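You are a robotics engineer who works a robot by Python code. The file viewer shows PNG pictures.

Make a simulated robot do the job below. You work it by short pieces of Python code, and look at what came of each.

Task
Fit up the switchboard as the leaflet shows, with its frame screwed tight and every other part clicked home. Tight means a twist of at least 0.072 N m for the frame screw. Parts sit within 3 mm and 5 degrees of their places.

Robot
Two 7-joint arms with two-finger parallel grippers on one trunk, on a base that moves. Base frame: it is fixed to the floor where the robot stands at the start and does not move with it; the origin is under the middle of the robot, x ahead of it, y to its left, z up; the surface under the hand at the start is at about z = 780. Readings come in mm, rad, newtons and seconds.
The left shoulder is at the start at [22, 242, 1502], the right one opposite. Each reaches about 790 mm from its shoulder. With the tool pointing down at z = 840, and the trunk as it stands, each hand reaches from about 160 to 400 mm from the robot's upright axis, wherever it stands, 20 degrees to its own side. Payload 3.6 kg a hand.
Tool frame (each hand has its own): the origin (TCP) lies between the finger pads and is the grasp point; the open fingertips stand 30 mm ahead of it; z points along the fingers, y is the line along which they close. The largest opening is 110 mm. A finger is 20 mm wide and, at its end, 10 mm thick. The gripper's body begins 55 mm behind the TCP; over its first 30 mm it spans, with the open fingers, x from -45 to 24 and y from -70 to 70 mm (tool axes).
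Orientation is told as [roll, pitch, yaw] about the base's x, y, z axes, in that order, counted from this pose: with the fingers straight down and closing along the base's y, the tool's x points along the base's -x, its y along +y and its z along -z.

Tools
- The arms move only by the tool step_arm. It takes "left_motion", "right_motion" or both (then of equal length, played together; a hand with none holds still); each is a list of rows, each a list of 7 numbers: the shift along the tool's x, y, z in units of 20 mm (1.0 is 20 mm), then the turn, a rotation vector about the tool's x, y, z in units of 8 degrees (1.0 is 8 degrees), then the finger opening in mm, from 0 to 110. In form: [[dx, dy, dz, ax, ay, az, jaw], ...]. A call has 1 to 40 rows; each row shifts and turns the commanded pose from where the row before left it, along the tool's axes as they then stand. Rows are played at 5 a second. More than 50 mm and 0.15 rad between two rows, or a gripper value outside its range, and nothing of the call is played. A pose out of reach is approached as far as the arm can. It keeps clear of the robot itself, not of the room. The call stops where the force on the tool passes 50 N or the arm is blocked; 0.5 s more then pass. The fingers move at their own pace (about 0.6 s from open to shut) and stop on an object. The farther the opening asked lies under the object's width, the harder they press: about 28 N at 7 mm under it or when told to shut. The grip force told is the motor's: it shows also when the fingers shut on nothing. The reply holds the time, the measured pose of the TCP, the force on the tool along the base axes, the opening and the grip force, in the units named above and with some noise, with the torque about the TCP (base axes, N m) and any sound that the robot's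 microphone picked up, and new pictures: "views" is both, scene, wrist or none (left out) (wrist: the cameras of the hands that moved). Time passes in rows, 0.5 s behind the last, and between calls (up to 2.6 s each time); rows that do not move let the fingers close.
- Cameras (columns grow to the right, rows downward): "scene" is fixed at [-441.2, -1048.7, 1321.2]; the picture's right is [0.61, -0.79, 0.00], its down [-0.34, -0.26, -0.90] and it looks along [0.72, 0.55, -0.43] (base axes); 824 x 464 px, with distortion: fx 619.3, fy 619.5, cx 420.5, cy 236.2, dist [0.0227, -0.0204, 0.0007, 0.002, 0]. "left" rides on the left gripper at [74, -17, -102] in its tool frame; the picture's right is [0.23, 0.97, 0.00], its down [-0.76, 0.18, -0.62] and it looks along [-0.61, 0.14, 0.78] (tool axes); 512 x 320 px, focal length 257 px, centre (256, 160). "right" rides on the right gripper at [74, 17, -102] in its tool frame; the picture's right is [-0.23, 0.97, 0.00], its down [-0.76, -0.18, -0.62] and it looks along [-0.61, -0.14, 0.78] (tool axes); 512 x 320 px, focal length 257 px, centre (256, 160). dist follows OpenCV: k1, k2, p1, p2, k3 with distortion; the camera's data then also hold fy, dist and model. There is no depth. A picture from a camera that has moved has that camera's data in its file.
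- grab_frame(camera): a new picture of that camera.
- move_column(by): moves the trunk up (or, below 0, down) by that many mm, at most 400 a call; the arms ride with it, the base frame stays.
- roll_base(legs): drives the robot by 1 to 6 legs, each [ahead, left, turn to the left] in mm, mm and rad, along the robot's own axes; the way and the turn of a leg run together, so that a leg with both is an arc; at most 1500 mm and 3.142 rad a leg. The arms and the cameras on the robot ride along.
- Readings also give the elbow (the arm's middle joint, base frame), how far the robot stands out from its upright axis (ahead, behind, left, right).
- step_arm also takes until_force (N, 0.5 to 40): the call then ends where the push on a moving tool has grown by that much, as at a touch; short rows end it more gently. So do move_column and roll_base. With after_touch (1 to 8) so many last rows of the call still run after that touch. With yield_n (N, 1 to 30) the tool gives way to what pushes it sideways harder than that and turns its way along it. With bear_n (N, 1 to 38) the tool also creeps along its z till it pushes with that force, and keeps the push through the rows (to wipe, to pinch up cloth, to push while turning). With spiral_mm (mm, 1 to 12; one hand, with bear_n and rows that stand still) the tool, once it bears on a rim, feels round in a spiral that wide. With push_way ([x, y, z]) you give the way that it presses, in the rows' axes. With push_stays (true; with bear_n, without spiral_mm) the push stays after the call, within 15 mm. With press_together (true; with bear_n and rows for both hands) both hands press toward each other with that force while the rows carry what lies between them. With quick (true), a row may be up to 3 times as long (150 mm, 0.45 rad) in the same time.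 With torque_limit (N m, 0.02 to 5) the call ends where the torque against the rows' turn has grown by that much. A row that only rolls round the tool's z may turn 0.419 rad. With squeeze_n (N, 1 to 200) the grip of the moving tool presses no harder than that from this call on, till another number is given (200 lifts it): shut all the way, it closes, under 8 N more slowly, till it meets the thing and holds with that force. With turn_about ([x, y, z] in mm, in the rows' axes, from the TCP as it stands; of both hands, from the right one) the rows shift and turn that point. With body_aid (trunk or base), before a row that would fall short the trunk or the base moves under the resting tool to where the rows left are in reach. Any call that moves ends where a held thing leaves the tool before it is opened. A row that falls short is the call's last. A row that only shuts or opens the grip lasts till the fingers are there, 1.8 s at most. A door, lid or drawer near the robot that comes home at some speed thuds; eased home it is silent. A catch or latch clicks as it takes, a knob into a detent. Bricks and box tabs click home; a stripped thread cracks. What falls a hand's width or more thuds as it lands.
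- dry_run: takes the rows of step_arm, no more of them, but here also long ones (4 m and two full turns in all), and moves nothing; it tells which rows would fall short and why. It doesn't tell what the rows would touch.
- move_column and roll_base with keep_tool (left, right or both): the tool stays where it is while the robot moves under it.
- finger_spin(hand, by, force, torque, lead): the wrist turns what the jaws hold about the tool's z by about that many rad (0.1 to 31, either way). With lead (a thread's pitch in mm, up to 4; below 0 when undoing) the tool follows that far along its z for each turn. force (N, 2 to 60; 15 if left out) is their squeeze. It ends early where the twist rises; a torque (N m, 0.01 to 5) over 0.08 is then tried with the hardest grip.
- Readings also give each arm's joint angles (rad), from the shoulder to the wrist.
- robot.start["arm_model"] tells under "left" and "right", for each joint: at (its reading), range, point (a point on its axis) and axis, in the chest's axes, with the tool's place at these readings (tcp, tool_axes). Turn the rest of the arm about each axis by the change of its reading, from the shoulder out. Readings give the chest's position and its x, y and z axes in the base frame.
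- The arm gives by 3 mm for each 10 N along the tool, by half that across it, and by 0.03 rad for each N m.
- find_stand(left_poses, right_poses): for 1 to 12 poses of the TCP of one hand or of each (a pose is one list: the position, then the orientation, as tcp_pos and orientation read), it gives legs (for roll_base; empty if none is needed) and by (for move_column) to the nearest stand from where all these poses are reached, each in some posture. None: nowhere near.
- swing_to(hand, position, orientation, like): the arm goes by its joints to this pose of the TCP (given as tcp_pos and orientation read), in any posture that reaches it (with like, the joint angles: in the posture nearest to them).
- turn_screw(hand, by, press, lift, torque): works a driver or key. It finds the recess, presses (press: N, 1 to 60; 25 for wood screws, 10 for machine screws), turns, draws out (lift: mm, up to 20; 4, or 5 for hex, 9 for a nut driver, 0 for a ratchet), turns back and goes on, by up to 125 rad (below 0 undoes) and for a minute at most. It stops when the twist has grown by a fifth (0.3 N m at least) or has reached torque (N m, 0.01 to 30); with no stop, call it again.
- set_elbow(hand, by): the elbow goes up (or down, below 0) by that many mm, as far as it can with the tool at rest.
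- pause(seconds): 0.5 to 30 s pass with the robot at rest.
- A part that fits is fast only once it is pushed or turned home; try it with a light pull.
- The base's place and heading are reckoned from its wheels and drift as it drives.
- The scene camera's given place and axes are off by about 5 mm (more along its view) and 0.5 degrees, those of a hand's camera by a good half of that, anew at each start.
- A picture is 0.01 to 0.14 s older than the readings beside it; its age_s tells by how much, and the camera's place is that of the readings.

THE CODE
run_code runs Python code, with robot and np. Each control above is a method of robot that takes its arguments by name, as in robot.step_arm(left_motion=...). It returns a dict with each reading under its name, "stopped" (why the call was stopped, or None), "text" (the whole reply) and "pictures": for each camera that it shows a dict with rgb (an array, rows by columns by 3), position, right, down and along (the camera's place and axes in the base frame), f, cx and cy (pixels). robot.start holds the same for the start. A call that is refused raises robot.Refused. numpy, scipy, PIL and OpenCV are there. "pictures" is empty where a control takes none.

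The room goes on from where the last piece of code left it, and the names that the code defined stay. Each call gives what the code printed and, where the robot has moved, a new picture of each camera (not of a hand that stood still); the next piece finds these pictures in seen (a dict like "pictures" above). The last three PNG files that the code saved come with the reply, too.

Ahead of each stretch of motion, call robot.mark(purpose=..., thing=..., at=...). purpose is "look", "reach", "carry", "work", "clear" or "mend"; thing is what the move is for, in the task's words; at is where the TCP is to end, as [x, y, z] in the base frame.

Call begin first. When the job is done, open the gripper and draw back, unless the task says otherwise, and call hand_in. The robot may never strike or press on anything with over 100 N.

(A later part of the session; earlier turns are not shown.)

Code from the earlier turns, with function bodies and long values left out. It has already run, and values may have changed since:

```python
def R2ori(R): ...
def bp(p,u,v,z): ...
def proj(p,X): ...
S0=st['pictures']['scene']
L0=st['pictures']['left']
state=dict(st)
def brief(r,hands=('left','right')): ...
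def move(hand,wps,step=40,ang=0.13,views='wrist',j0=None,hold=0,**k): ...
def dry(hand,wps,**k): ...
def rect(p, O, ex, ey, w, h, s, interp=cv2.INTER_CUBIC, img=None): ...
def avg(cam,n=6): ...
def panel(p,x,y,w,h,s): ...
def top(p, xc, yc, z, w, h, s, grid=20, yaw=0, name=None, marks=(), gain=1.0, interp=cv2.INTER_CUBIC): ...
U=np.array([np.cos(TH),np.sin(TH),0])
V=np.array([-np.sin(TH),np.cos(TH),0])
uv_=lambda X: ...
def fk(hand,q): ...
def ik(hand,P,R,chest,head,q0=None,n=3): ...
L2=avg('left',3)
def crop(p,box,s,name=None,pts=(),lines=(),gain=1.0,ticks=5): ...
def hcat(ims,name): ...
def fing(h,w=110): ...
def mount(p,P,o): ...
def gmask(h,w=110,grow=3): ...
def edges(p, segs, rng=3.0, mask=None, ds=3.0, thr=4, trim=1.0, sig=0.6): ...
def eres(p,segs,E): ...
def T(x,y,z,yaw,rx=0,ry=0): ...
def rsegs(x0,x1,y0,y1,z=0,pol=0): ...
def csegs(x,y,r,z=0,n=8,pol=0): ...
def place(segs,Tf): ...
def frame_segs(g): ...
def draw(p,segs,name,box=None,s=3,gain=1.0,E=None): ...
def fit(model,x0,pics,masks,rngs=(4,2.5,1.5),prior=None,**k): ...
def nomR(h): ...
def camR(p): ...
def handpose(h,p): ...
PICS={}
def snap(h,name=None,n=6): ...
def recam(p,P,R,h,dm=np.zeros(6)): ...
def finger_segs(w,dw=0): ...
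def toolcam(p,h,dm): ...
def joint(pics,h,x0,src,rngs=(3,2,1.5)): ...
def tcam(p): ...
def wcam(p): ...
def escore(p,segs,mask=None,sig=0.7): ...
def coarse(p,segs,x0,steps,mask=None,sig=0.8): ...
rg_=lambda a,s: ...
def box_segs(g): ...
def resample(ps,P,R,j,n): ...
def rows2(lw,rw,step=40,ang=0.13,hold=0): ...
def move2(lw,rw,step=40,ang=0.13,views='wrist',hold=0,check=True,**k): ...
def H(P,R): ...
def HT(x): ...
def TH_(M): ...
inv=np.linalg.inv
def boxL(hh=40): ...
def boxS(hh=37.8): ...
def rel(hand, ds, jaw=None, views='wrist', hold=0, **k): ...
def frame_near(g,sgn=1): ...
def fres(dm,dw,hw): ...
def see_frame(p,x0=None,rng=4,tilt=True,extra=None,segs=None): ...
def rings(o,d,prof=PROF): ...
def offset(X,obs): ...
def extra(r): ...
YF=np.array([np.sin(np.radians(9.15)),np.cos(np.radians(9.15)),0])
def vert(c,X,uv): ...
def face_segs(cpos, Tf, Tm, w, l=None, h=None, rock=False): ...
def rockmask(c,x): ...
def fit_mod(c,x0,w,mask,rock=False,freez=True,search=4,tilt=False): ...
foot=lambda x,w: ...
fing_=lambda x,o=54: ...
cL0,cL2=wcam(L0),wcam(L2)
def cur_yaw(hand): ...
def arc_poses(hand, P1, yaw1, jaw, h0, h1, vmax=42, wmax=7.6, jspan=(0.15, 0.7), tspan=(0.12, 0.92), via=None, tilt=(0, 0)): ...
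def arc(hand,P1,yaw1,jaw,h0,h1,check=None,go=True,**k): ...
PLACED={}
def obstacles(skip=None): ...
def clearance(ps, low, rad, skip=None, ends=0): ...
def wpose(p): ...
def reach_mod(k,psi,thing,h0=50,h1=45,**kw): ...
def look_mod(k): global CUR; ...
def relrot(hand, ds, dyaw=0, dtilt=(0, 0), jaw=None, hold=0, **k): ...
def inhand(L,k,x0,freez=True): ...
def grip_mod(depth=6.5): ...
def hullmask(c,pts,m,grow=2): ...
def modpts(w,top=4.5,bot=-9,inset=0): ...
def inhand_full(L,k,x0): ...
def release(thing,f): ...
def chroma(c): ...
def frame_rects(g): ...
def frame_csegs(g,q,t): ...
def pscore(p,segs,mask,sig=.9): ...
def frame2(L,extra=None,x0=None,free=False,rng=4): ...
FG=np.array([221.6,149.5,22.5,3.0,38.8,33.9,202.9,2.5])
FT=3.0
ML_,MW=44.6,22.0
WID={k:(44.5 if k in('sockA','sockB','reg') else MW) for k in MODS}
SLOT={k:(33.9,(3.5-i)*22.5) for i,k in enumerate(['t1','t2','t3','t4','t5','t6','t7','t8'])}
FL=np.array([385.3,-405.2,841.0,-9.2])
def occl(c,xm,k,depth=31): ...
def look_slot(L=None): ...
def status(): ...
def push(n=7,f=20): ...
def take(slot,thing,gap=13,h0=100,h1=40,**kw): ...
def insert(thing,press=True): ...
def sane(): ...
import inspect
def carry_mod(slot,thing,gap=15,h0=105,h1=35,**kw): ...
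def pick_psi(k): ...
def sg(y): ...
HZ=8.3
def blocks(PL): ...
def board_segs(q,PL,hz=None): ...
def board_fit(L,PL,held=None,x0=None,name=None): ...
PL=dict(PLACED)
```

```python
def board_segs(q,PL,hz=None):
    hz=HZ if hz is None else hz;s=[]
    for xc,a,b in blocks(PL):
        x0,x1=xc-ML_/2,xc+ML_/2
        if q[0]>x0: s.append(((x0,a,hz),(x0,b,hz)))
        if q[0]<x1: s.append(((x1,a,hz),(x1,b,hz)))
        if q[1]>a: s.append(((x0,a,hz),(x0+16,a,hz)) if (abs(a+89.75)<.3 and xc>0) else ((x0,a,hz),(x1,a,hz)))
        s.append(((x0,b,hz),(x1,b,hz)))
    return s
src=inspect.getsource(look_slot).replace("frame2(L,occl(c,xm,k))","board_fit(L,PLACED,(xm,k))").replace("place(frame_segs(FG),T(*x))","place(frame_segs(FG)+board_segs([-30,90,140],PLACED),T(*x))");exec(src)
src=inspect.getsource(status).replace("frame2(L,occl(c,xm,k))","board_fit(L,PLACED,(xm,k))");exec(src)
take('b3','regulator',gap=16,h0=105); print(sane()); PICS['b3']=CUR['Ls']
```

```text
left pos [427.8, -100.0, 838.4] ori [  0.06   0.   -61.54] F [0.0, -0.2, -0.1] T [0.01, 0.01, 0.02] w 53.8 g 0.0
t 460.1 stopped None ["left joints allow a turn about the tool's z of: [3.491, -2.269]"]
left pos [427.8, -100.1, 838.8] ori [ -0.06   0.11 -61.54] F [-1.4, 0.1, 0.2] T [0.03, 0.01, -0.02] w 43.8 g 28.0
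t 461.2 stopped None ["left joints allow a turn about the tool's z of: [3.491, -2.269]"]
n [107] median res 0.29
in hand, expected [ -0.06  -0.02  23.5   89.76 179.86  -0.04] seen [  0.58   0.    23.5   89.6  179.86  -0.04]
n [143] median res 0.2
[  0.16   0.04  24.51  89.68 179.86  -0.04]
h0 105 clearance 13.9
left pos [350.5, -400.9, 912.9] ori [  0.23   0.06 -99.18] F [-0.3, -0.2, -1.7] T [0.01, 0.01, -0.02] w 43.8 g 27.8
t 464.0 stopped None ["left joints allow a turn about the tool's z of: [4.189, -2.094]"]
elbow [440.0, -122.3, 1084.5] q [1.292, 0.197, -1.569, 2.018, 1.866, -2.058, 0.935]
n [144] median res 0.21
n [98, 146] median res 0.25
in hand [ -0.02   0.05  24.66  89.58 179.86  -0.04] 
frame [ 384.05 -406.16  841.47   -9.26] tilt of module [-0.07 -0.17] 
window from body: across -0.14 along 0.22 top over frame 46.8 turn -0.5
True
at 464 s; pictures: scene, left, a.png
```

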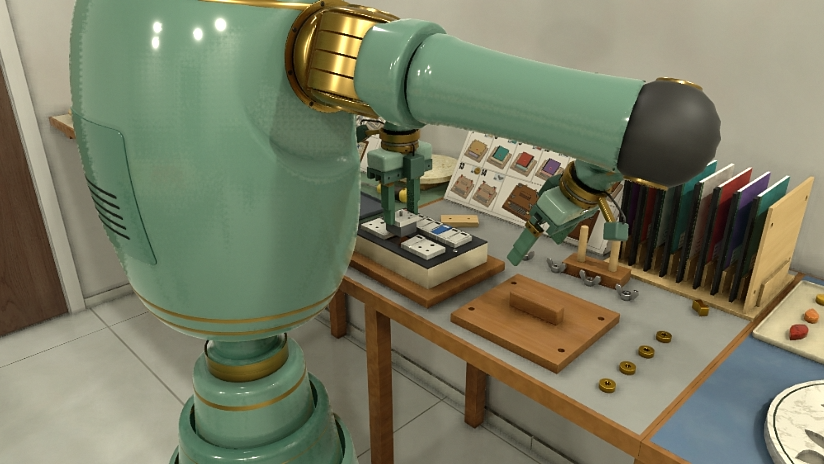

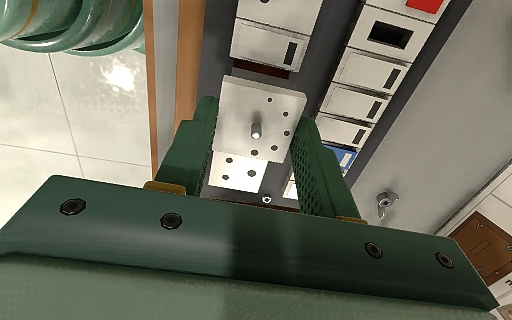

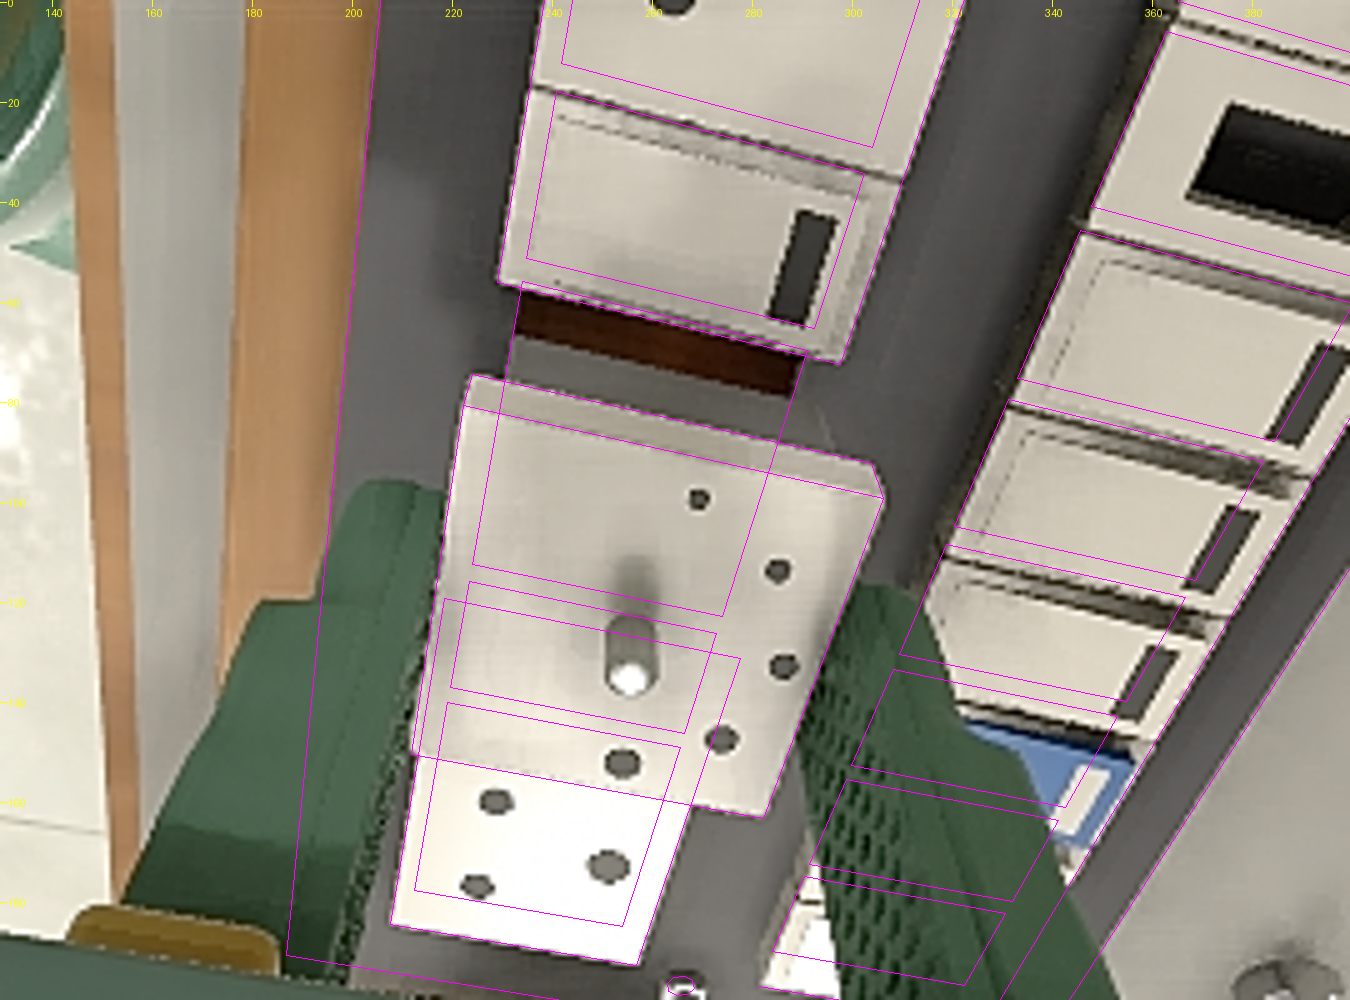

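```python
CUR['d']=CUR['d']+YF*.3
r=insert('regulator')
```

```text
left pos [351.9, -399.7, 875.2] ori [  0.23   0.11 -99.52] F [-1.2, -0.5, 0.2] T [-0.01, -0.01, -0.01] w 43.8 g 28.0
t 466.2 stopped None ["left joints allow a turn about the tool's z of: [4.014, -2.094]"]
left pos [350.8, -400.5, 874.3] ori [  0.29   0.17 -99.69] F [0.4, 3.6, 19.7] T [0.12, 0.09, 0.05] w 43.8 g 28.1
t 467.7 stopped None ["left joints allow a turn about the tool's z of: [3.84, -2.094]", 'heard: snap']
numpy/_core/fromnumeric.py:3860: RuntimeWarning: Mean of empty slice.
  return _methods._mean(a, axis=axis, dtype=dtype,
numpy/_core/_methods.py:144: RuntimeWarning: invalid value encountered in scalar divide
  ret = ret.dtype.type(ret / rcount)
in hand [-0.26  0.08 25.11 89.44] frame [453.52  14.93 841.71  -9.35] window from face: across 1.3 along 426.88 top over frame 7.5
SNAP
at 468 s; pictures: scene, left, b.png
```

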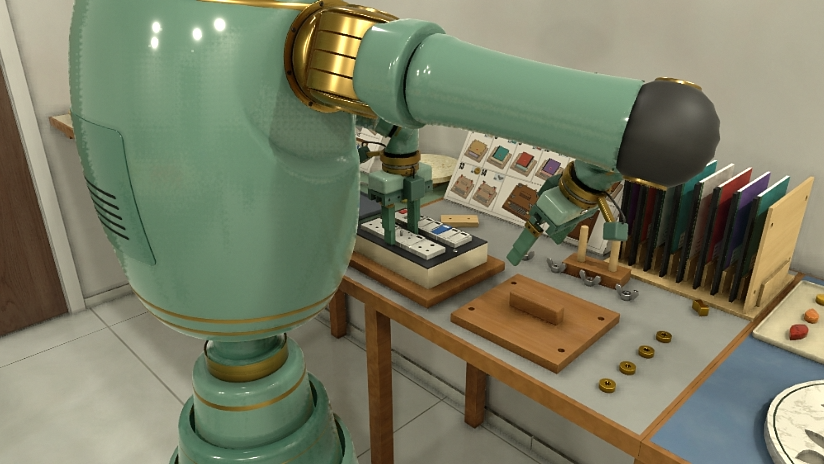

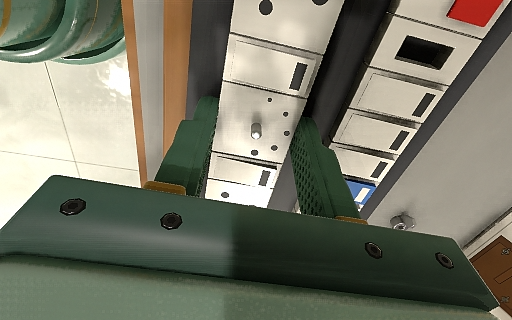

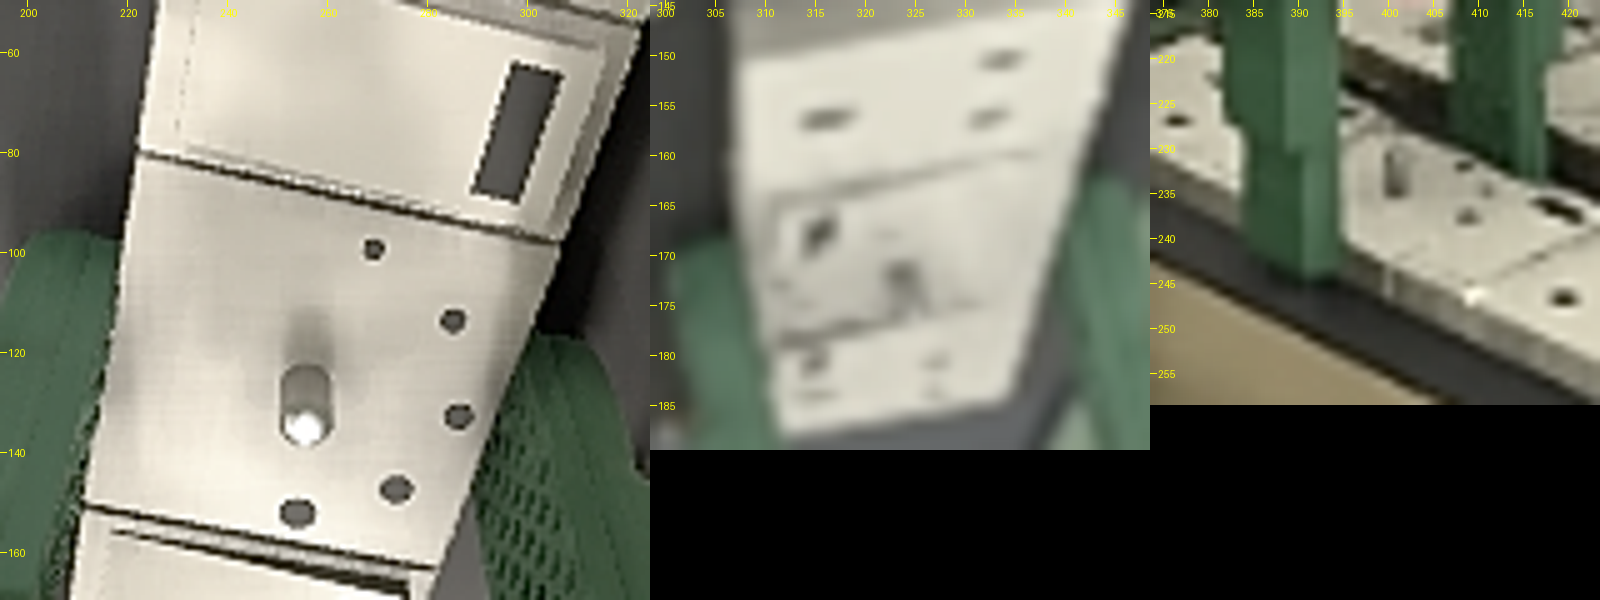

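```python
PICS['b3in']=snap('left')
print(list(PICS.keys()))
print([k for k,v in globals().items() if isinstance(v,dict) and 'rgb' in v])
for k,v in list(PICS.items())+[(k,v) for k,v in globals().items() if isinstance(v,dict) and 'rgb' in v]:
    q=np.array([475,590,785.]);d=(q-v['position'])@v['along']
    if d>50:
        u=proj(v,q)[0];h,w=v['rgb'].shape[:2]
        if -20<u[0]<w+20 and -20<u[1]<h+20: print(k,np.round(u),round(d),np.round(v['position']))
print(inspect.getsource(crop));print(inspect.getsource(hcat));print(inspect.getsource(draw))
```

```text
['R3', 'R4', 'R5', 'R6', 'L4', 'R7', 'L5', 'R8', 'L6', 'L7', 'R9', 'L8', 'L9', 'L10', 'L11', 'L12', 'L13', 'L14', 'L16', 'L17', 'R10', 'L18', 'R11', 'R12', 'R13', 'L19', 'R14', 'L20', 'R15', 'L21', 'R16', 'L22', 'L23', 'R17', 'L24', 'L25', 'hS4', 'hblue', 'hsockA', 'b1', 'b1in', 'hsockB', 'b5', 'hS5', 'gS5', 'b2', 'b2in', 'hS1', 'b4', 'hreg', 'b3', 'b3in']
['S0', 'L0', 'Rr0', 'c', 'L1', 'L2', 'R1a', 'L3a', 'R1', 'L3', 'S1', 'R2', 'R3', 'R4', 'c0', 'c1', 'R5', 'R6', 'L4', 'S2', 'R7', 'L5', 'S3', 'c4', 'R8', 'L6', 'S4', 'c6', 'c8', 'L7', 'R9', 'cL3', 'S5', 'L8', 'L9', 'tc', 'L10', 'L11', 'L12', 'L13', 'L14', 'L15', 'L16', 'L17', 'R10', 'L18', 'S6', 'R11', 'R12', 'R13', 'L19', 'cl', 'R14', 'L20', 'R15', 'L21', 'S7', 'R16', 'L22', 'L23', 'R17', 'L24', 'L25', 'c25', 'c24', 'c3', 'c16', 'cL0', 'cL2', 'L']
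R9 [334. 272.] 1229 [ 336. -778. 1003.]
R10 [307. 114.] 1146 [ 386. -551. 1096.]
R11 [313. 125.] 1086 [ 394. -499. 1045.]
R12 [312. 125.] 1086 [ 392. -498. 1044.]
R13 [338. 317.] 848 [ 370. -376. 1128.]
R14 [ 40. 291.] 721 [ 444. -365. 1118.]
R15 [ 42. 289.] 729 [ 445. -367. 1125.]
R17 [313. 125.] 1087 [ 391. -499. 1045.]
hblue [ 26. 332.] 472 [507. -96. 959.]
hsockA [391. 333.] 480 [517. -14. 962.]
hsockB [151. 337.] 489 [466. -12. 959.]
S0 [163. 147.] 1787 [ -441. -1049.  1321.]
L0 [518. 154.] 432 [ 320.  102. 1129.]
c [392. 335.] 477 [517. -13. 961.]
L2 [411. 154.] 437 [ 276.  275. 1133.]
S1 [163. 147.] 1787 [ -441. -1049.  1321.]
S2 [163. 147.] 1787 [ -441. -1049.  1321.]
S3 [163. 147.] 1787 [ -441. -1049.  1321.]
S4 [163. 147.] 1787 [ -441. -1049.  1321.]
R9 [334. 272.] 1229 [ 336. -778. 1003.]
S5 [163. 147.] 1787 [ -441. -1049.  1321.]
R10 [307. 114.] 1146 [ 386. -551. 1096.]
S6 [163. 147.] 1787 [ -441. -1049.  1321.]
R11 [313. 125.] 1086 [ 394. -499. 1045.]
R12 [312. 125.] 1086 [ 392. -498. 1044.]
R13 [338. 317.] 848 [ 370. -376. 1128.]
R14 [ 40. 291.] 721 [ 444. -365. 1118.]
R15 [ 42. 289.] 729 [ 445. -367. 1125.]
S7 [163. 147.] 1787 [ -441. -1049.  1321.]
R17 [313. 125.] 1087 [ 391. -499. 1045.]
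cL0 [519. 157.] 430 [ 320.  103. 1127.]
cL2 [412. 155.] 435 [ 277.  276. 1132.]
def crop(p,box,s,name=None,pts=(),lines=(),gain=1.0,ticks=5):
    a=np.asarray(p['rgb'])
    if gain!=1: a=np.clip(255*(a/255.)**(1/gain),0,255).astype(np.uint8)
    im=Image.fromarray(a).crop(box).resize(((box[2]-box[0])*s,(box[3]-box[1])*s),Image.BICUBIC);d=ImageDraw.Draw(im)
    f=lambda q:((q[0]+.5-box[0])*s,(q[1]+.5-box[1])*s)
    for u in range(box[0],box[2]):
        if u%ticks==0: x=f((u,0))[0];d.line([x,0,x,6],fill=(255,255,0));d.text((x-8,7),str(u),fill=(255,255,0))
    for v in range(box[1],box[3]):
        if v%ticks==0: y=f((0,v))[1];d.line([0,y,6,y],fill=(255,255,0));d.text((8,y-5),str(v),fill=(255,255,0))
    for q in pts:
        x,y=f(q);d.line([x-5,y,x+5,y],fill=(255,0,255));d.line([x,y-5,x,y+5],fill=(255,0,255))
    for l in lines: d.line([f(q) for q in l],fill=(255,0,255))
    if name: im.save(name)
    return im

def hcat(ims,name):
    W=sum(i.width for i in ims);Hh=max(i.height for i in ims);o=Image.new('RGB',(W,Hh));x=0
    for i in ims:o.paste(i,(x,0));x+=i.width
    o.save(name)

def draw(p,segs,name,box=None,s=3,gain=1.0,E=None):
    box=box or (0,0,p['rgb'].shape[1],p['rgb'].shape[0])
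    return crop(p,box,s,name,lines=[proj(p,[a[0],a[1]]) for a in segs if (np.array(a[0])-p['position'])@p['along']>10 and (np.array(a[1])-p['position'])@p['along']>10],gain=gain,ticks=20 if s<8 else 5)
at 468 s; pictures: none, as the robot has not moved
```

```python
crop(L2,(0,0,512,320),3,'a.png',ticks=20)
crop(L2,(340,90,500,230),9,'b.png',ticks=10)
crop(S0,(100,110,260,200),9,'c.png',ticks=10)
```

```text
at 468 s; pictures: a.png, b.png, c.png
```

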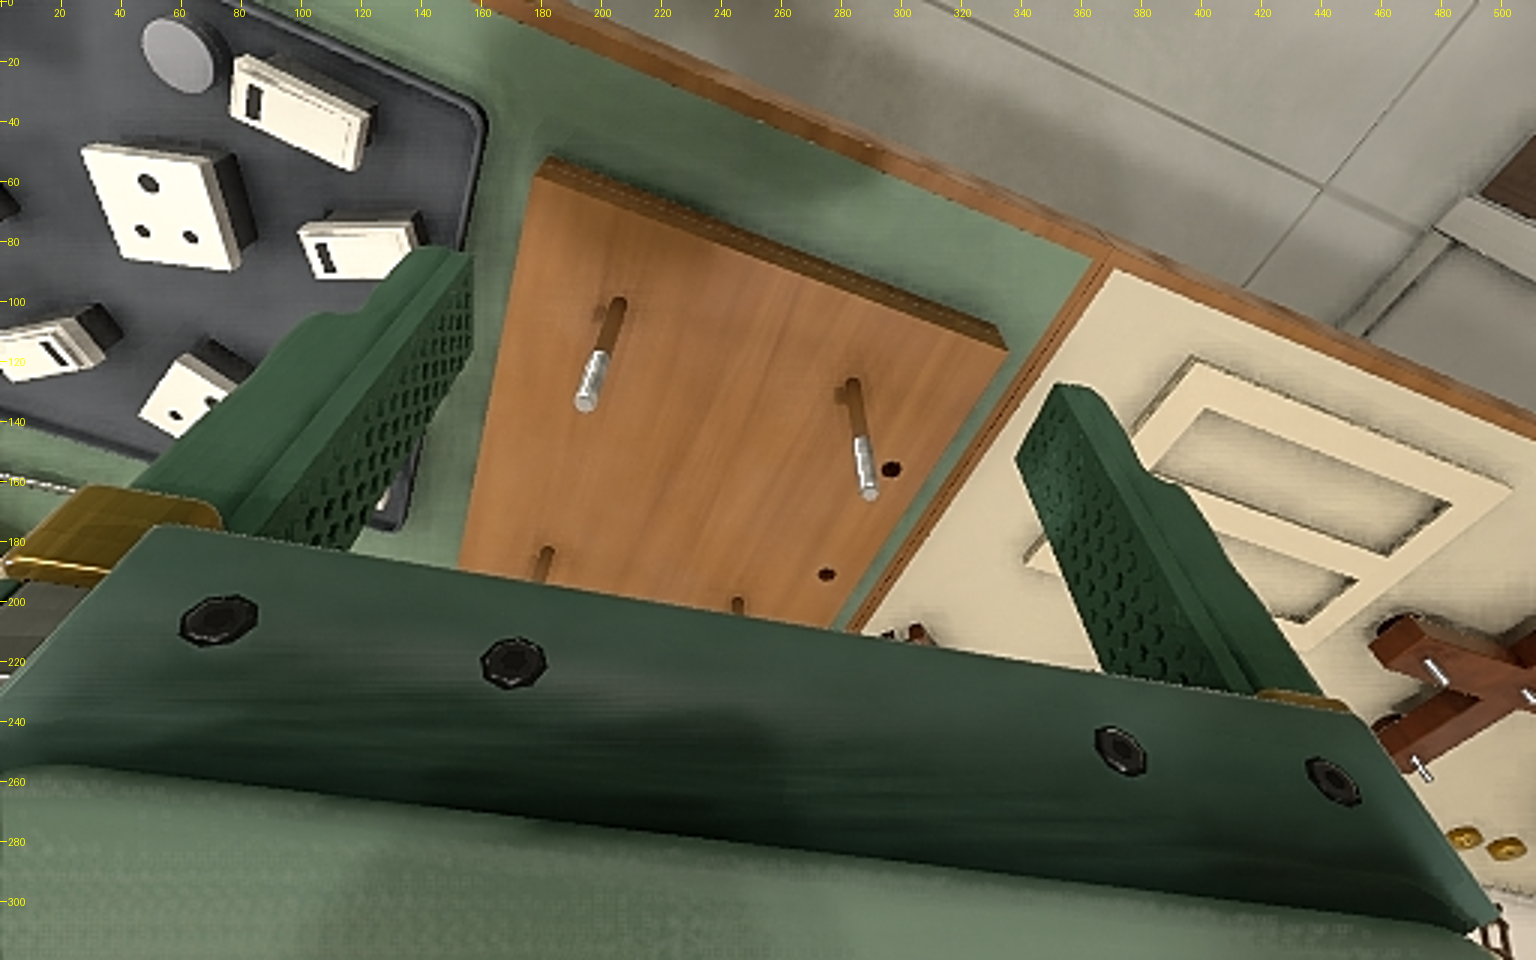

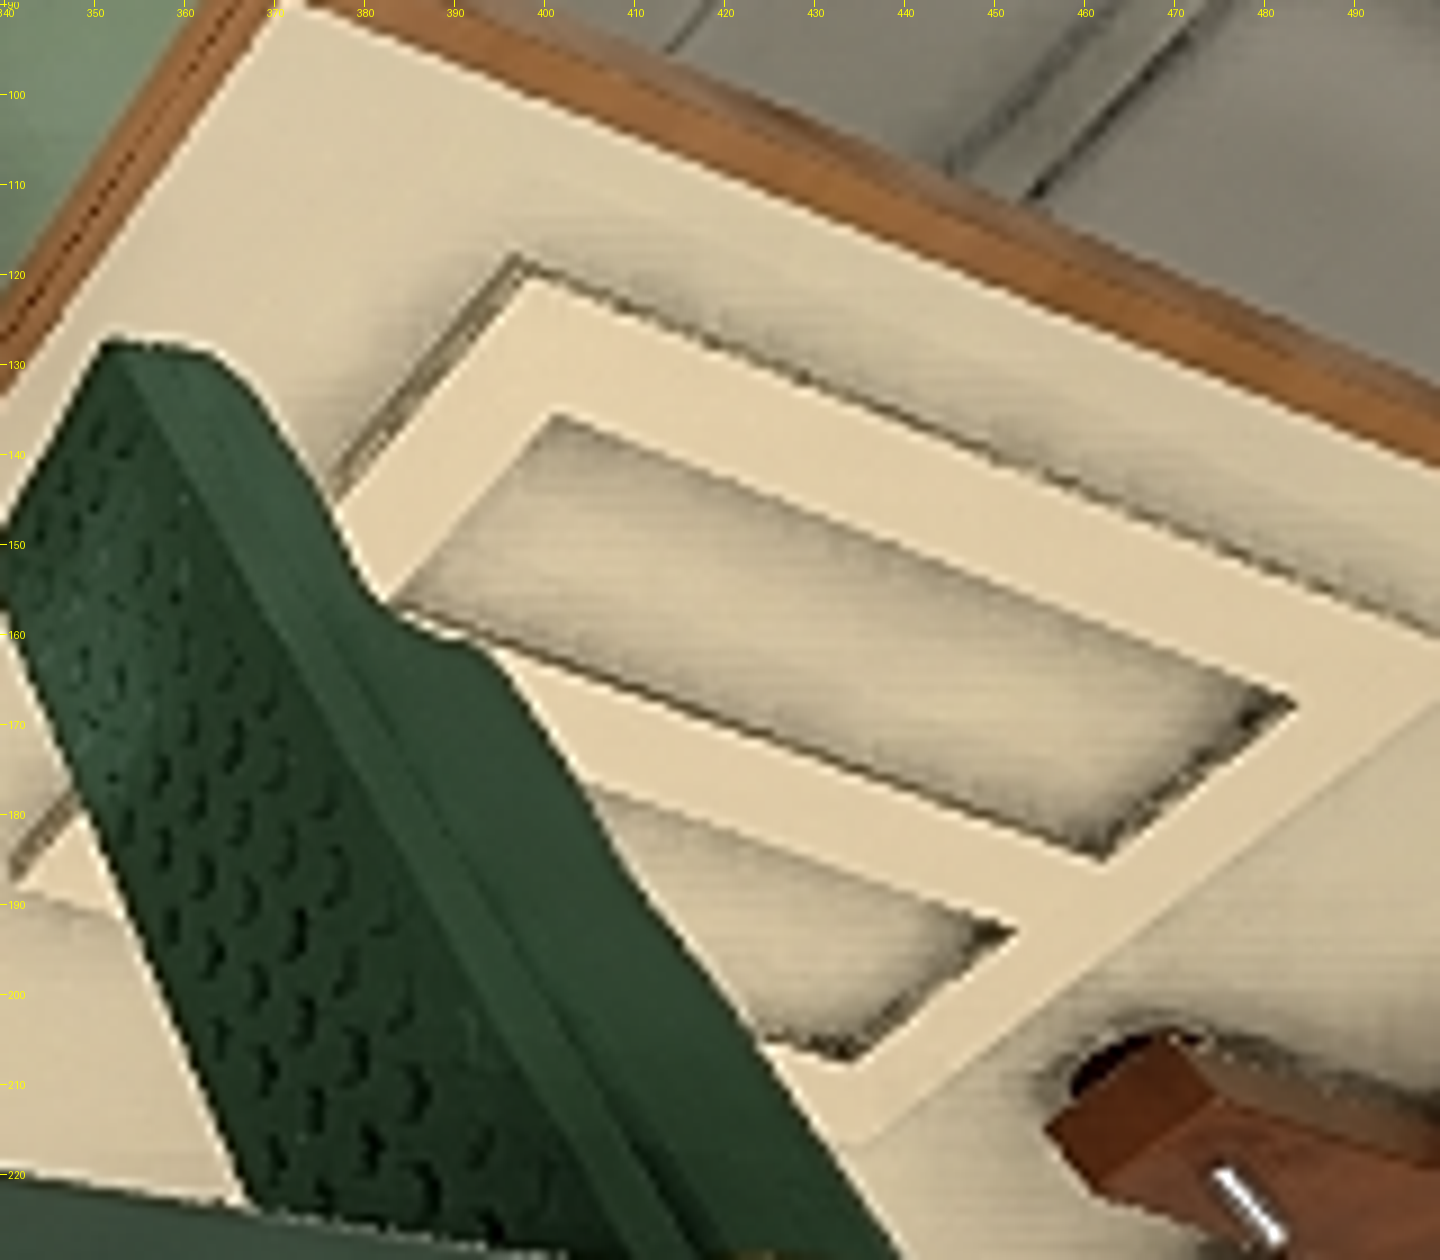

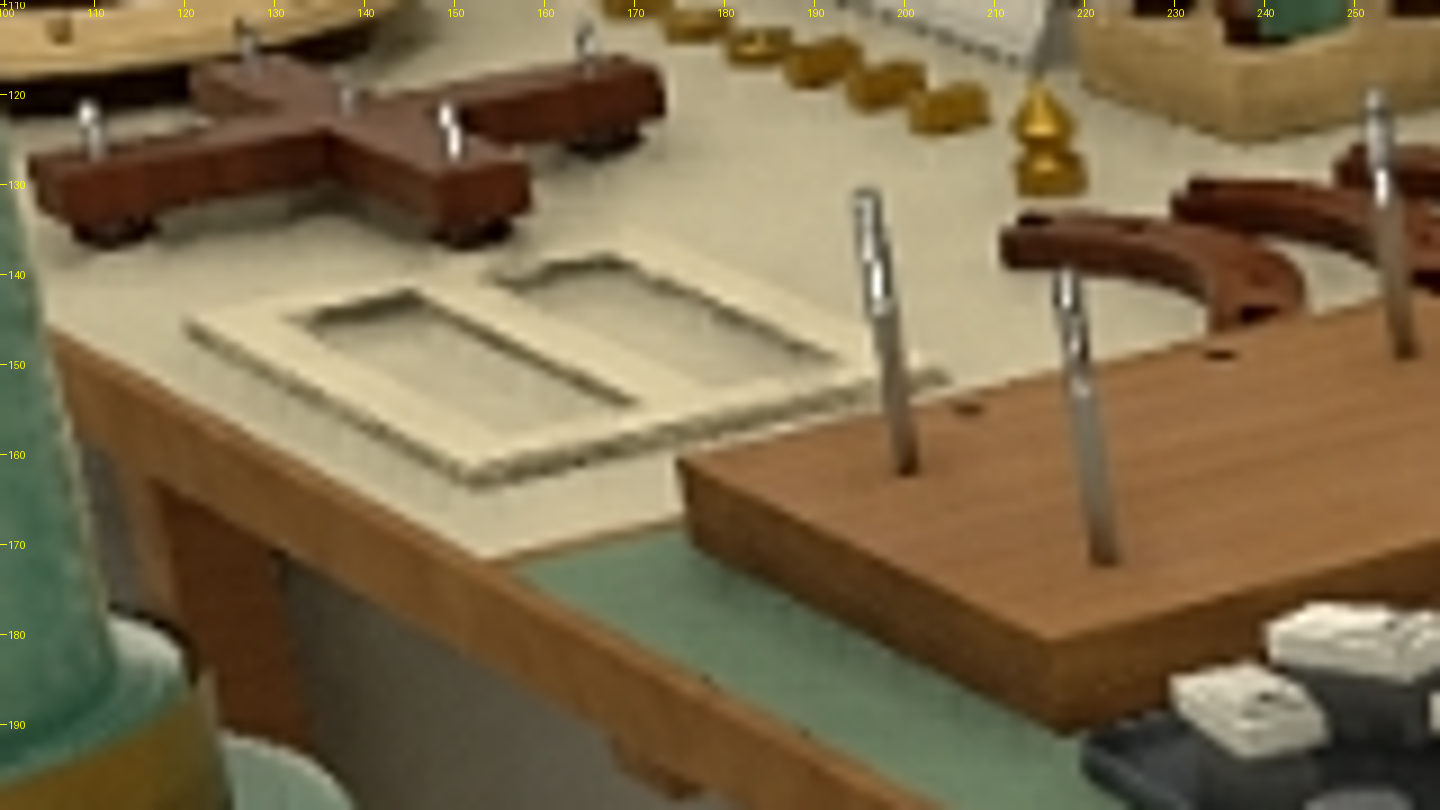

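```python
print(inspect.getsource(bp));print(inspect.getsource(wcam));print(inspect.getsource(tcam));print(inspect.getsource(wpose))
def cover_segs(g,q=None):
    Lo,Wo,Lw,xi,xo=g[:5];s=[]
    def rc(x0,x1,y0,y1): return [((x0,y0,0),(x0,y1,0)),((x1,y0,0),(x1,y1,0)),((x0,y0,0),(x1,y0,0)),((x0,y1,0),(x1,y1,0))]
    return rc(-Wo/2,Wo/2,-Lo/2,Lo/2)+rc(xi,xo,-Lw/2,Lw/2)+rc(-xo,-xi,-Lw/2,Lw/2)
px=np.array([(397.5,121),(341.5,188.3),(401,135.5),(483.5,167.8),(462,185),(452,193),(433,208)])
for z in (783,786,790):
    W=np.array([bp(cL2,p,z) for p in px]);print(z,W[:,:2].round(1).tolist())
    print('width',np.linalg.norm(W[1]-W[0]).round(1),'win len',np.linalg.norm(W[3]-W[2]).round(1),'win w',np.linalg.norm(W[4]-W[3]).round(1),np.linalg.norm(W[6]-W[5]).round(1),'bar',np.linalg.norm(W[5]-W[4]).round(1),'yaw',np.degrees(np.arctan2(*(W[3]-W[2])[1::-1]))-90)
top(cL2,500,560,786,520,360,2.5,name='a.png')
hcat([top(S0,0,300,0,1400,1400,.55,grid=200),top(cL2,0,300,0,1400,1400,.55,grid=200)],'b.png')
print(state['text'])
```

```text
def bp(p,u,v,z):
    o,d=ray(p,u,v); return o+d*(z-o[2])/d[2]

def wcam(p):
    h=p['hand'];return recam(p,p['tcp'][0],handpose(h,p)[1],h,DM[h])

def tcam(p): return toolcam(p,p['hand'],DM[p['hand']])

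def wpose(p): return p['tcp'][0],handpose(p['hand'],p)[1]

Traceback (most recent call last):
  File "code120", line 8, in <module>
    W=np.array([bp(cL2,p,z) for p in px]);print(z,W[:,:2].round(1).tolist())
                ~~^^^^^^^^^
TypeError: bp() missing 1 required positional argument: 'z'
at 468 s; pictures: none, as the robot has not moved
```

```python
for z in (783,786,790):
    W=np.array([bp(cL2,*p,z) for p in px]);print(z,W[:,:2].round(1).tolist())
    print('width',np.linalg.norm(W[1]-W[0]).round(1),'win len',np.linalg.norm(W[3]-W[2]).round(1),'win w',np.linalg.norm(W[4]-W[3]).round(1),np.linalg.norm(W[6]-W[5]).round(1),'bar',np.linalg.norm(W[5]-W[4]).round(1),'yaw',np.degrees(np.arctan2(*(W[3]-W[2])[1::-1]))-90)
top(cL2,500,560,786,520,360,2.5,name='a.png')
crop(S0,(0,0,824,464),2,'b.png',ticks=50)
print(state['text'])
```

```text
783 [[422.4, 531.1], [576.9, 509.3], [444.9, 551.3], [471.9, 730.4], [516.7, 723.5], [539.3, 720.0], [585.5, 712.4]]
width 156.0 win len 181.1 win w 45.3 46.8 bar 22.9 yaw -8.570126492395715
786 [[421.2, 528.9], [574.3, 507.3], [443.5, 549.0], [470.2, 726.5], [514.6, 719.7], [537.1, 716.2], [582.8, 708.6]]
width 154.6 win len 179.6 win w 44.9 46.4 bar 22.7 yaw -8.570126492395715
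790 [[419.5, 526.0], [570.9, 504.6], [441.6, 545.8], [468.0, 721.3], [511.9, 714.5], [534.1, 711.1], [579.3, 703.6]]
width 152.8 win len 177.5 win w 44.4 45.8 bar 22.5 yaw -8.57012649239573
time_s: 467.7
left_tcp_pos: [350.8, -400.5, 874.3]
left_orientation: [0.005, 0.003, -1.74]
left_ft_force: [0.4, 3.6, 19.7]
left_wrist_torque: [0.12, 0.09, 0.05]
left_grip_width: 43.8
left_grip_force: 28.1
left_joint angles: [1.176, 0.202, -1.576, 1.957, 1.735, -2.039, 0.848]
left_elbow: [421.8, -119.8, 1053.1]
right_tcp_pos: [368.3, -670.5, 916.3]
right_orientation: [0.001, -0.523, 1.411]
right_ft_force: [-0.8, 0.1, 0.3]
right_wrist_torque: [0.03, 0.0, 0.0]
right_grip_width: 99.9
right_grip_force: 0.1
right_joint angles: [1.351, 1.332, -1.62, 2.053, 2.077, -1.115, -0.73]
right_elbow: [112.6, -892.8, 1173.4]
left joints allow a turn about the tool's z of: [3.84, -2.094]
trunk travel left (down, up): [-324.0, 439.0]
robot x, y, heading: [45.4, -333.2, -0.176]
stands out: [442.0, 302.0, 331.0, 604.0]
chest position: [89.0, -341.7, 1209.8]
chest axes: [[0.9772, -0.1705, -0.1263], [0.1719, 0.9851, -0.0002], [0.1244, -0.0215, 0.992]]
heard: snap
at 468 s; pictures: a.png, b.png
```

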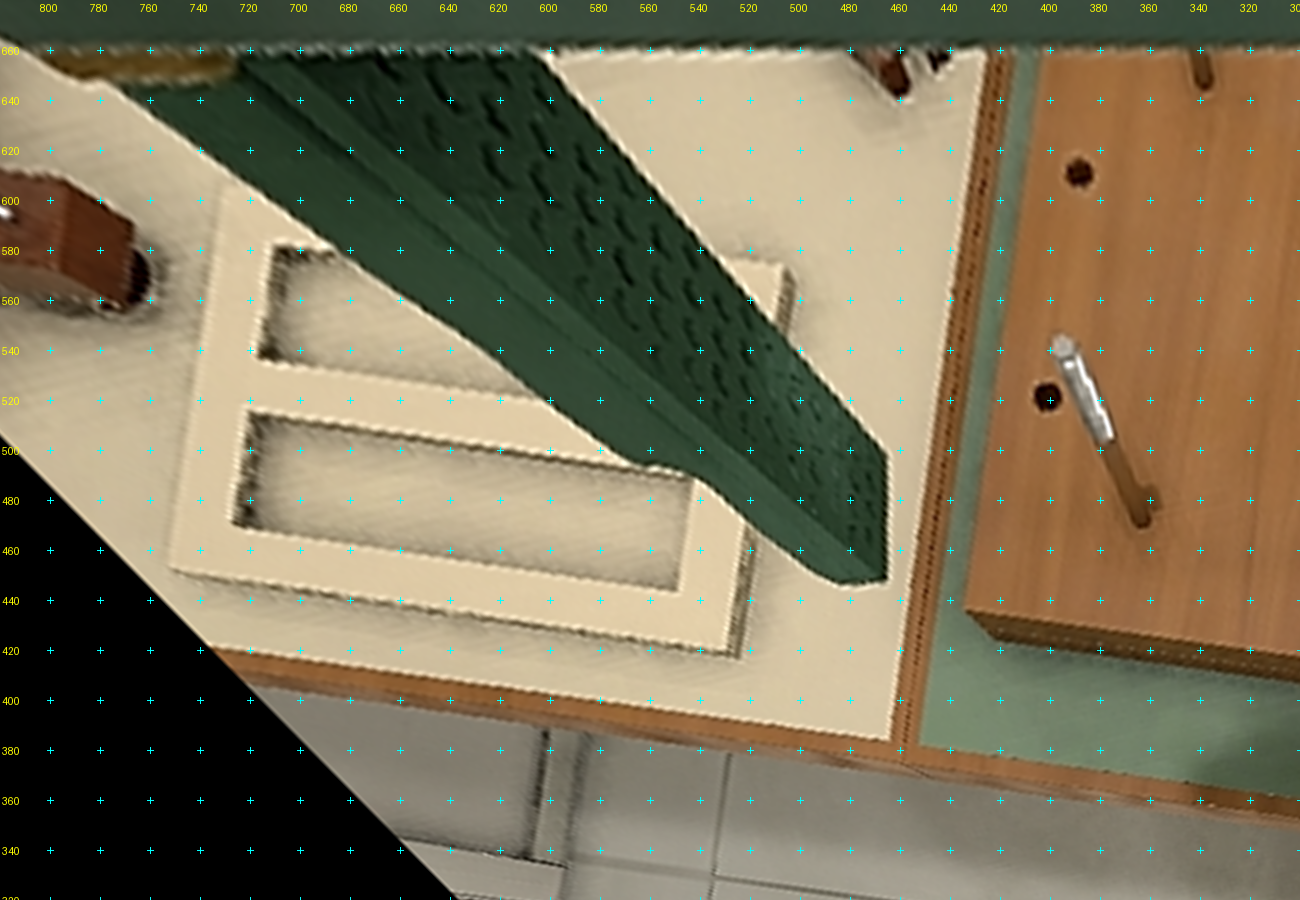

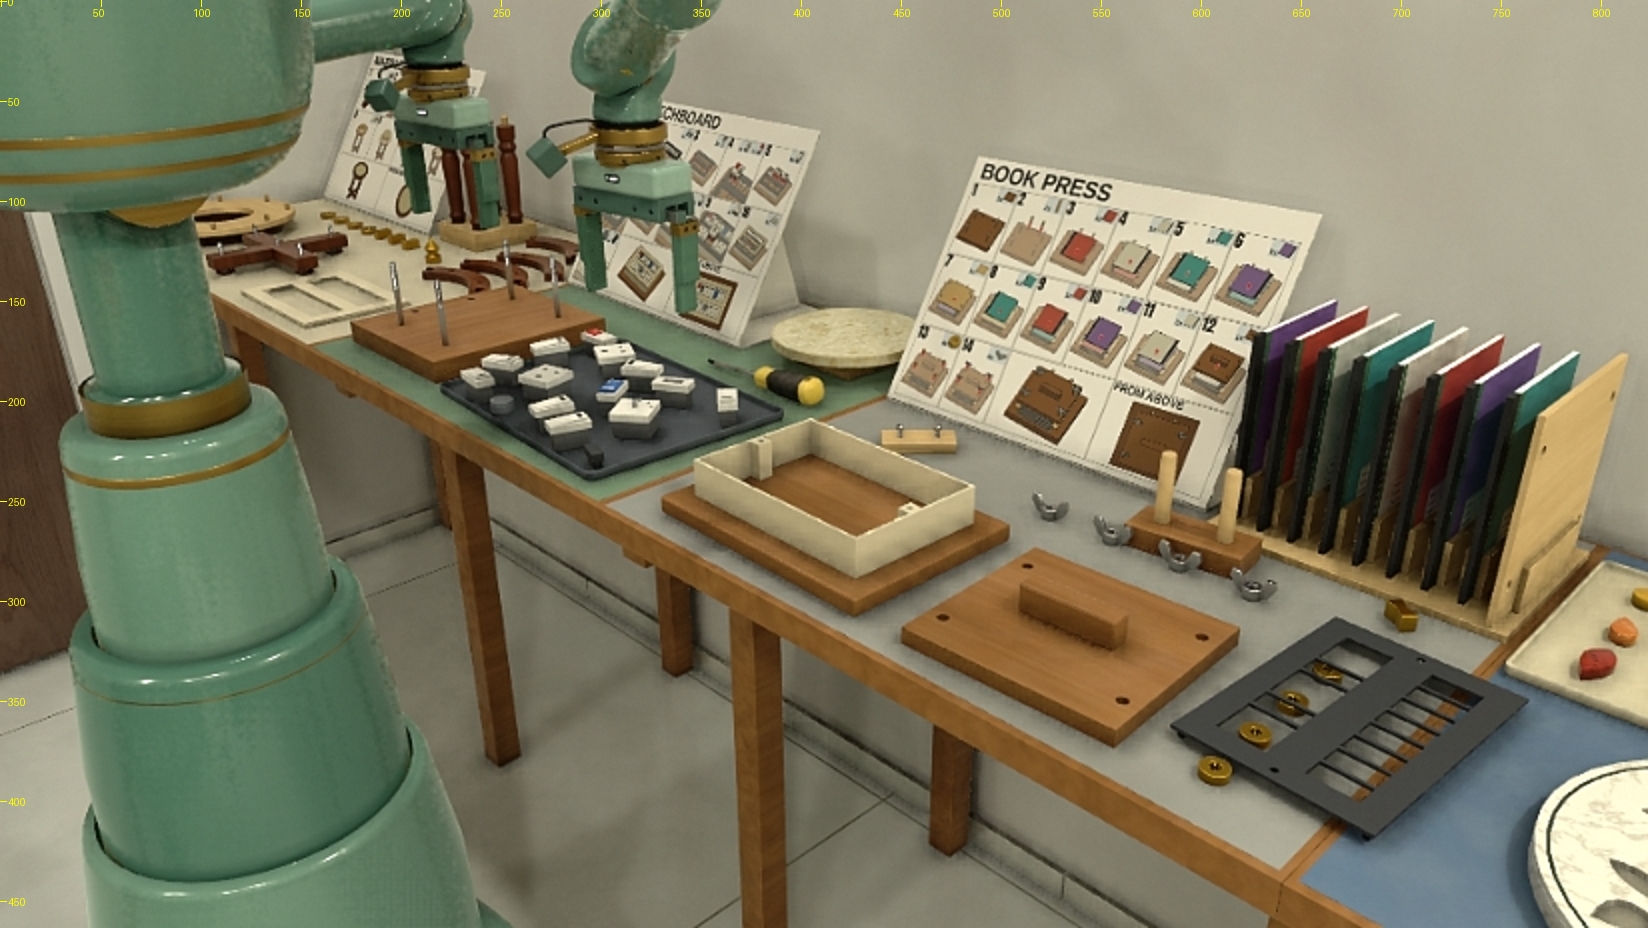

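```python
print(U,V)
for nm,p in dict(leg1_front=(250,383),leg1_l=(243,379),leg1_r=(260,378),back1=(337,338),back2=(473,428),back3=(223,264)).items():
    w=bp(S0,*p,0);print(nm,w.round(),round(w@U),round(w@V))
print([l for l in robot.start['text'].split('\n') if 'stands' in l])
ims=[]
for k in ('hS5','b3','hS1'):
    ims.append(top(wcam(PICS[k]),200,-200,150,900,700,.55,grid=100))
hcat(ims,'a.png')
hcat([top(cL0,200,200,0,1400,1000,.5,grid=100),top(cL2,200,400,0,1400,1000,.5,grid=100)],'b.png')
crop(L0,(0,0,512,320),2,'c.png',ticks=50)
```

```text
[ 0.99 -0.14  0.  ] [0.14 0.99 0.  ]
leg1_front [520. 401.   0.] 457 472
leg1_l [519. 436.   0.] 451 506
leg1_r [557. 395.   0.] 494 471
back1 [880. 353.   0.] 820 476
back2 [ 794. -300.    0.] 829 -182
back3 [ 983. 1172.    0.] 803 1302
['stands out: [452.0, 270.0, 300.0, 488.0]']
at 468 s; pictures: a.png, b.png, c.png
```

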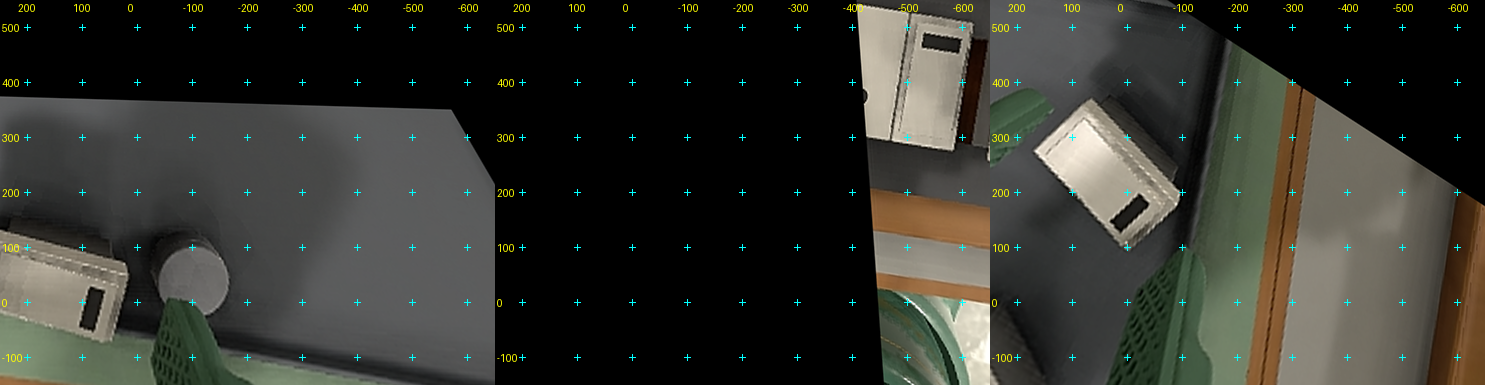

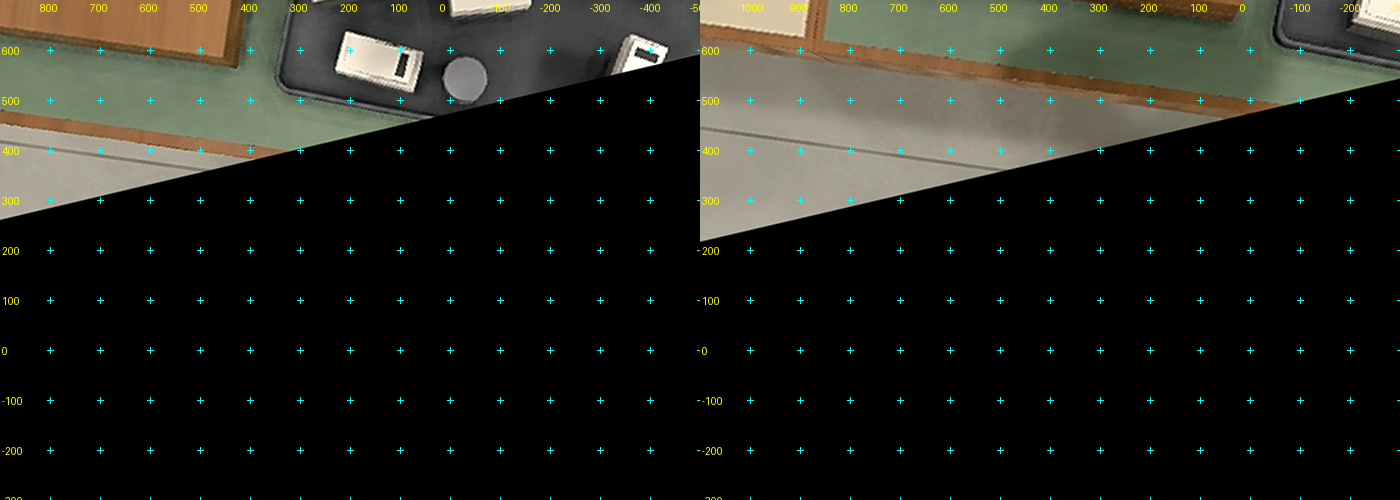

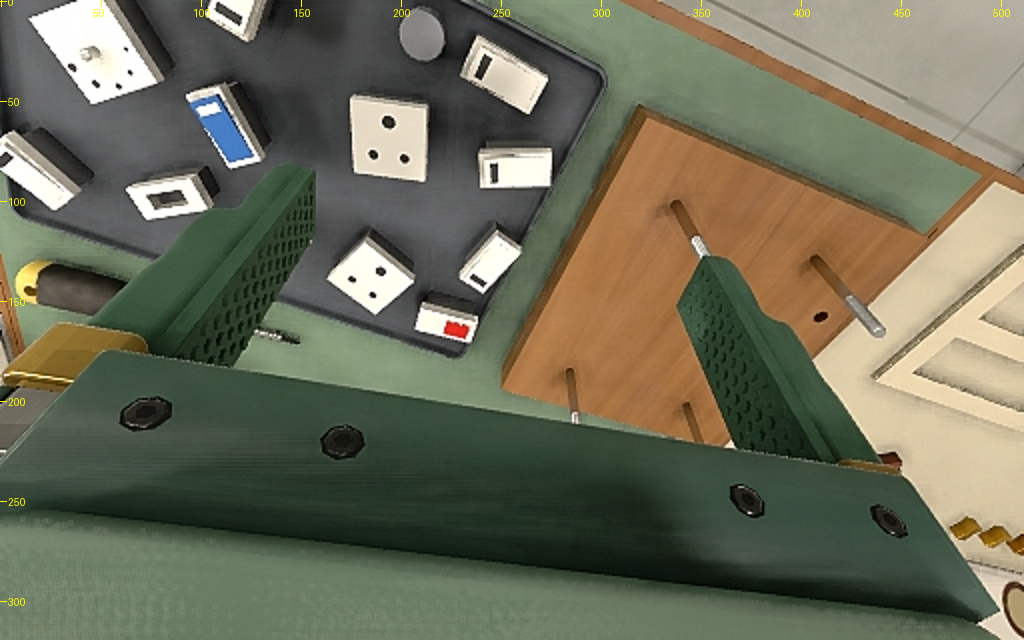

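```python
release('regulator',CUR['f'])
CV=np.array([514.,631.,786.,-8.6]);GY=56.
Gp=T(*CV)([0,GY,0]);hd=state['robot x, y, heading'][2] if 'robot x, y, heading' in state else -0.176
D=V*450;ah=np.array([np.cos(hd),np.sin(hd),0]);le=np.array([-np.sin(hd),np.cos(hd),0])
P1=Gp-D;P1[2]=955;print(Gp,P1,D@ah,D@le)
robot.mark(purpose='reach',thing='cover plate',at=[float(Gp[0]),float(Gp[1]),812.])
def chk(ps): print([np.round(p[0]).tolist() for p in ps]);c=clearance(ps,30,42,ends=1);print('clearance',c);assert c>4
arc('left',P1,CV[3]-90,40,110,5,check=chk,via=[(480,-130,965)],jspan=(.35,.9))
```

```text
left pos [351.7, -400.9, 873.8] ori [  0.23   0.17 -99.69] F [0.5, 0.5, 0.6] T [0.0, 0.01, 0.02] w 53.9 g 0.0
t 468.8 stopped None ["left joints allow a turn about the tool's z of: [4.014, -2.094]"]
[522.37 686.37 786.  ] [457.41 241.08 955.  ] -14.009688322230227 449.7818678349695
[[352.0, -401.0, 886.0], [353.0, -397.0, 906.0], [362.0, -375.0, 932.0], [373.0, -339.0, 946.0], [384.0, -301.0, 953.0], [394.0, -262.0, 957.0], [403.0, -223.0, 960.0], [412.0, -184.0, 962.0], [420.0, -145.0, 963.0], [427.0, -105.0, 964.0], [433.0, -65.0, 964.0], [439.0, -25.0, 964.0], [444.0, 14.0, 963.0], [448.0, 54.0, 962.0], [452.0, 94.0, 962.0], [455.0, 135.0, 961.0], [457.0, 175.0, 960.0], [458.0, 210.0, 958.0], [458.0, 230.0, 957.0], [457.0, 241.0, 955.0]]
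clearance 12.378917993612276
left pos [455.0, 242.2, 951.7] ori [  0.17  -0.23 -98.61] F [-0.4, 1.4, 0.7] T [-0.01, 0.02, 0.01] w 40.8 g 0.1
t 473.4 stopped None ["left joints allow a turn about the tool's z of: [1.571, -4.363]"]
elbow [183.5, 202.9, 1232.1] q [1.063, 1.763, -1.288, 1.553, 2.122, -1.457, -1.346]
at 473 s; pictures: scene, left
```

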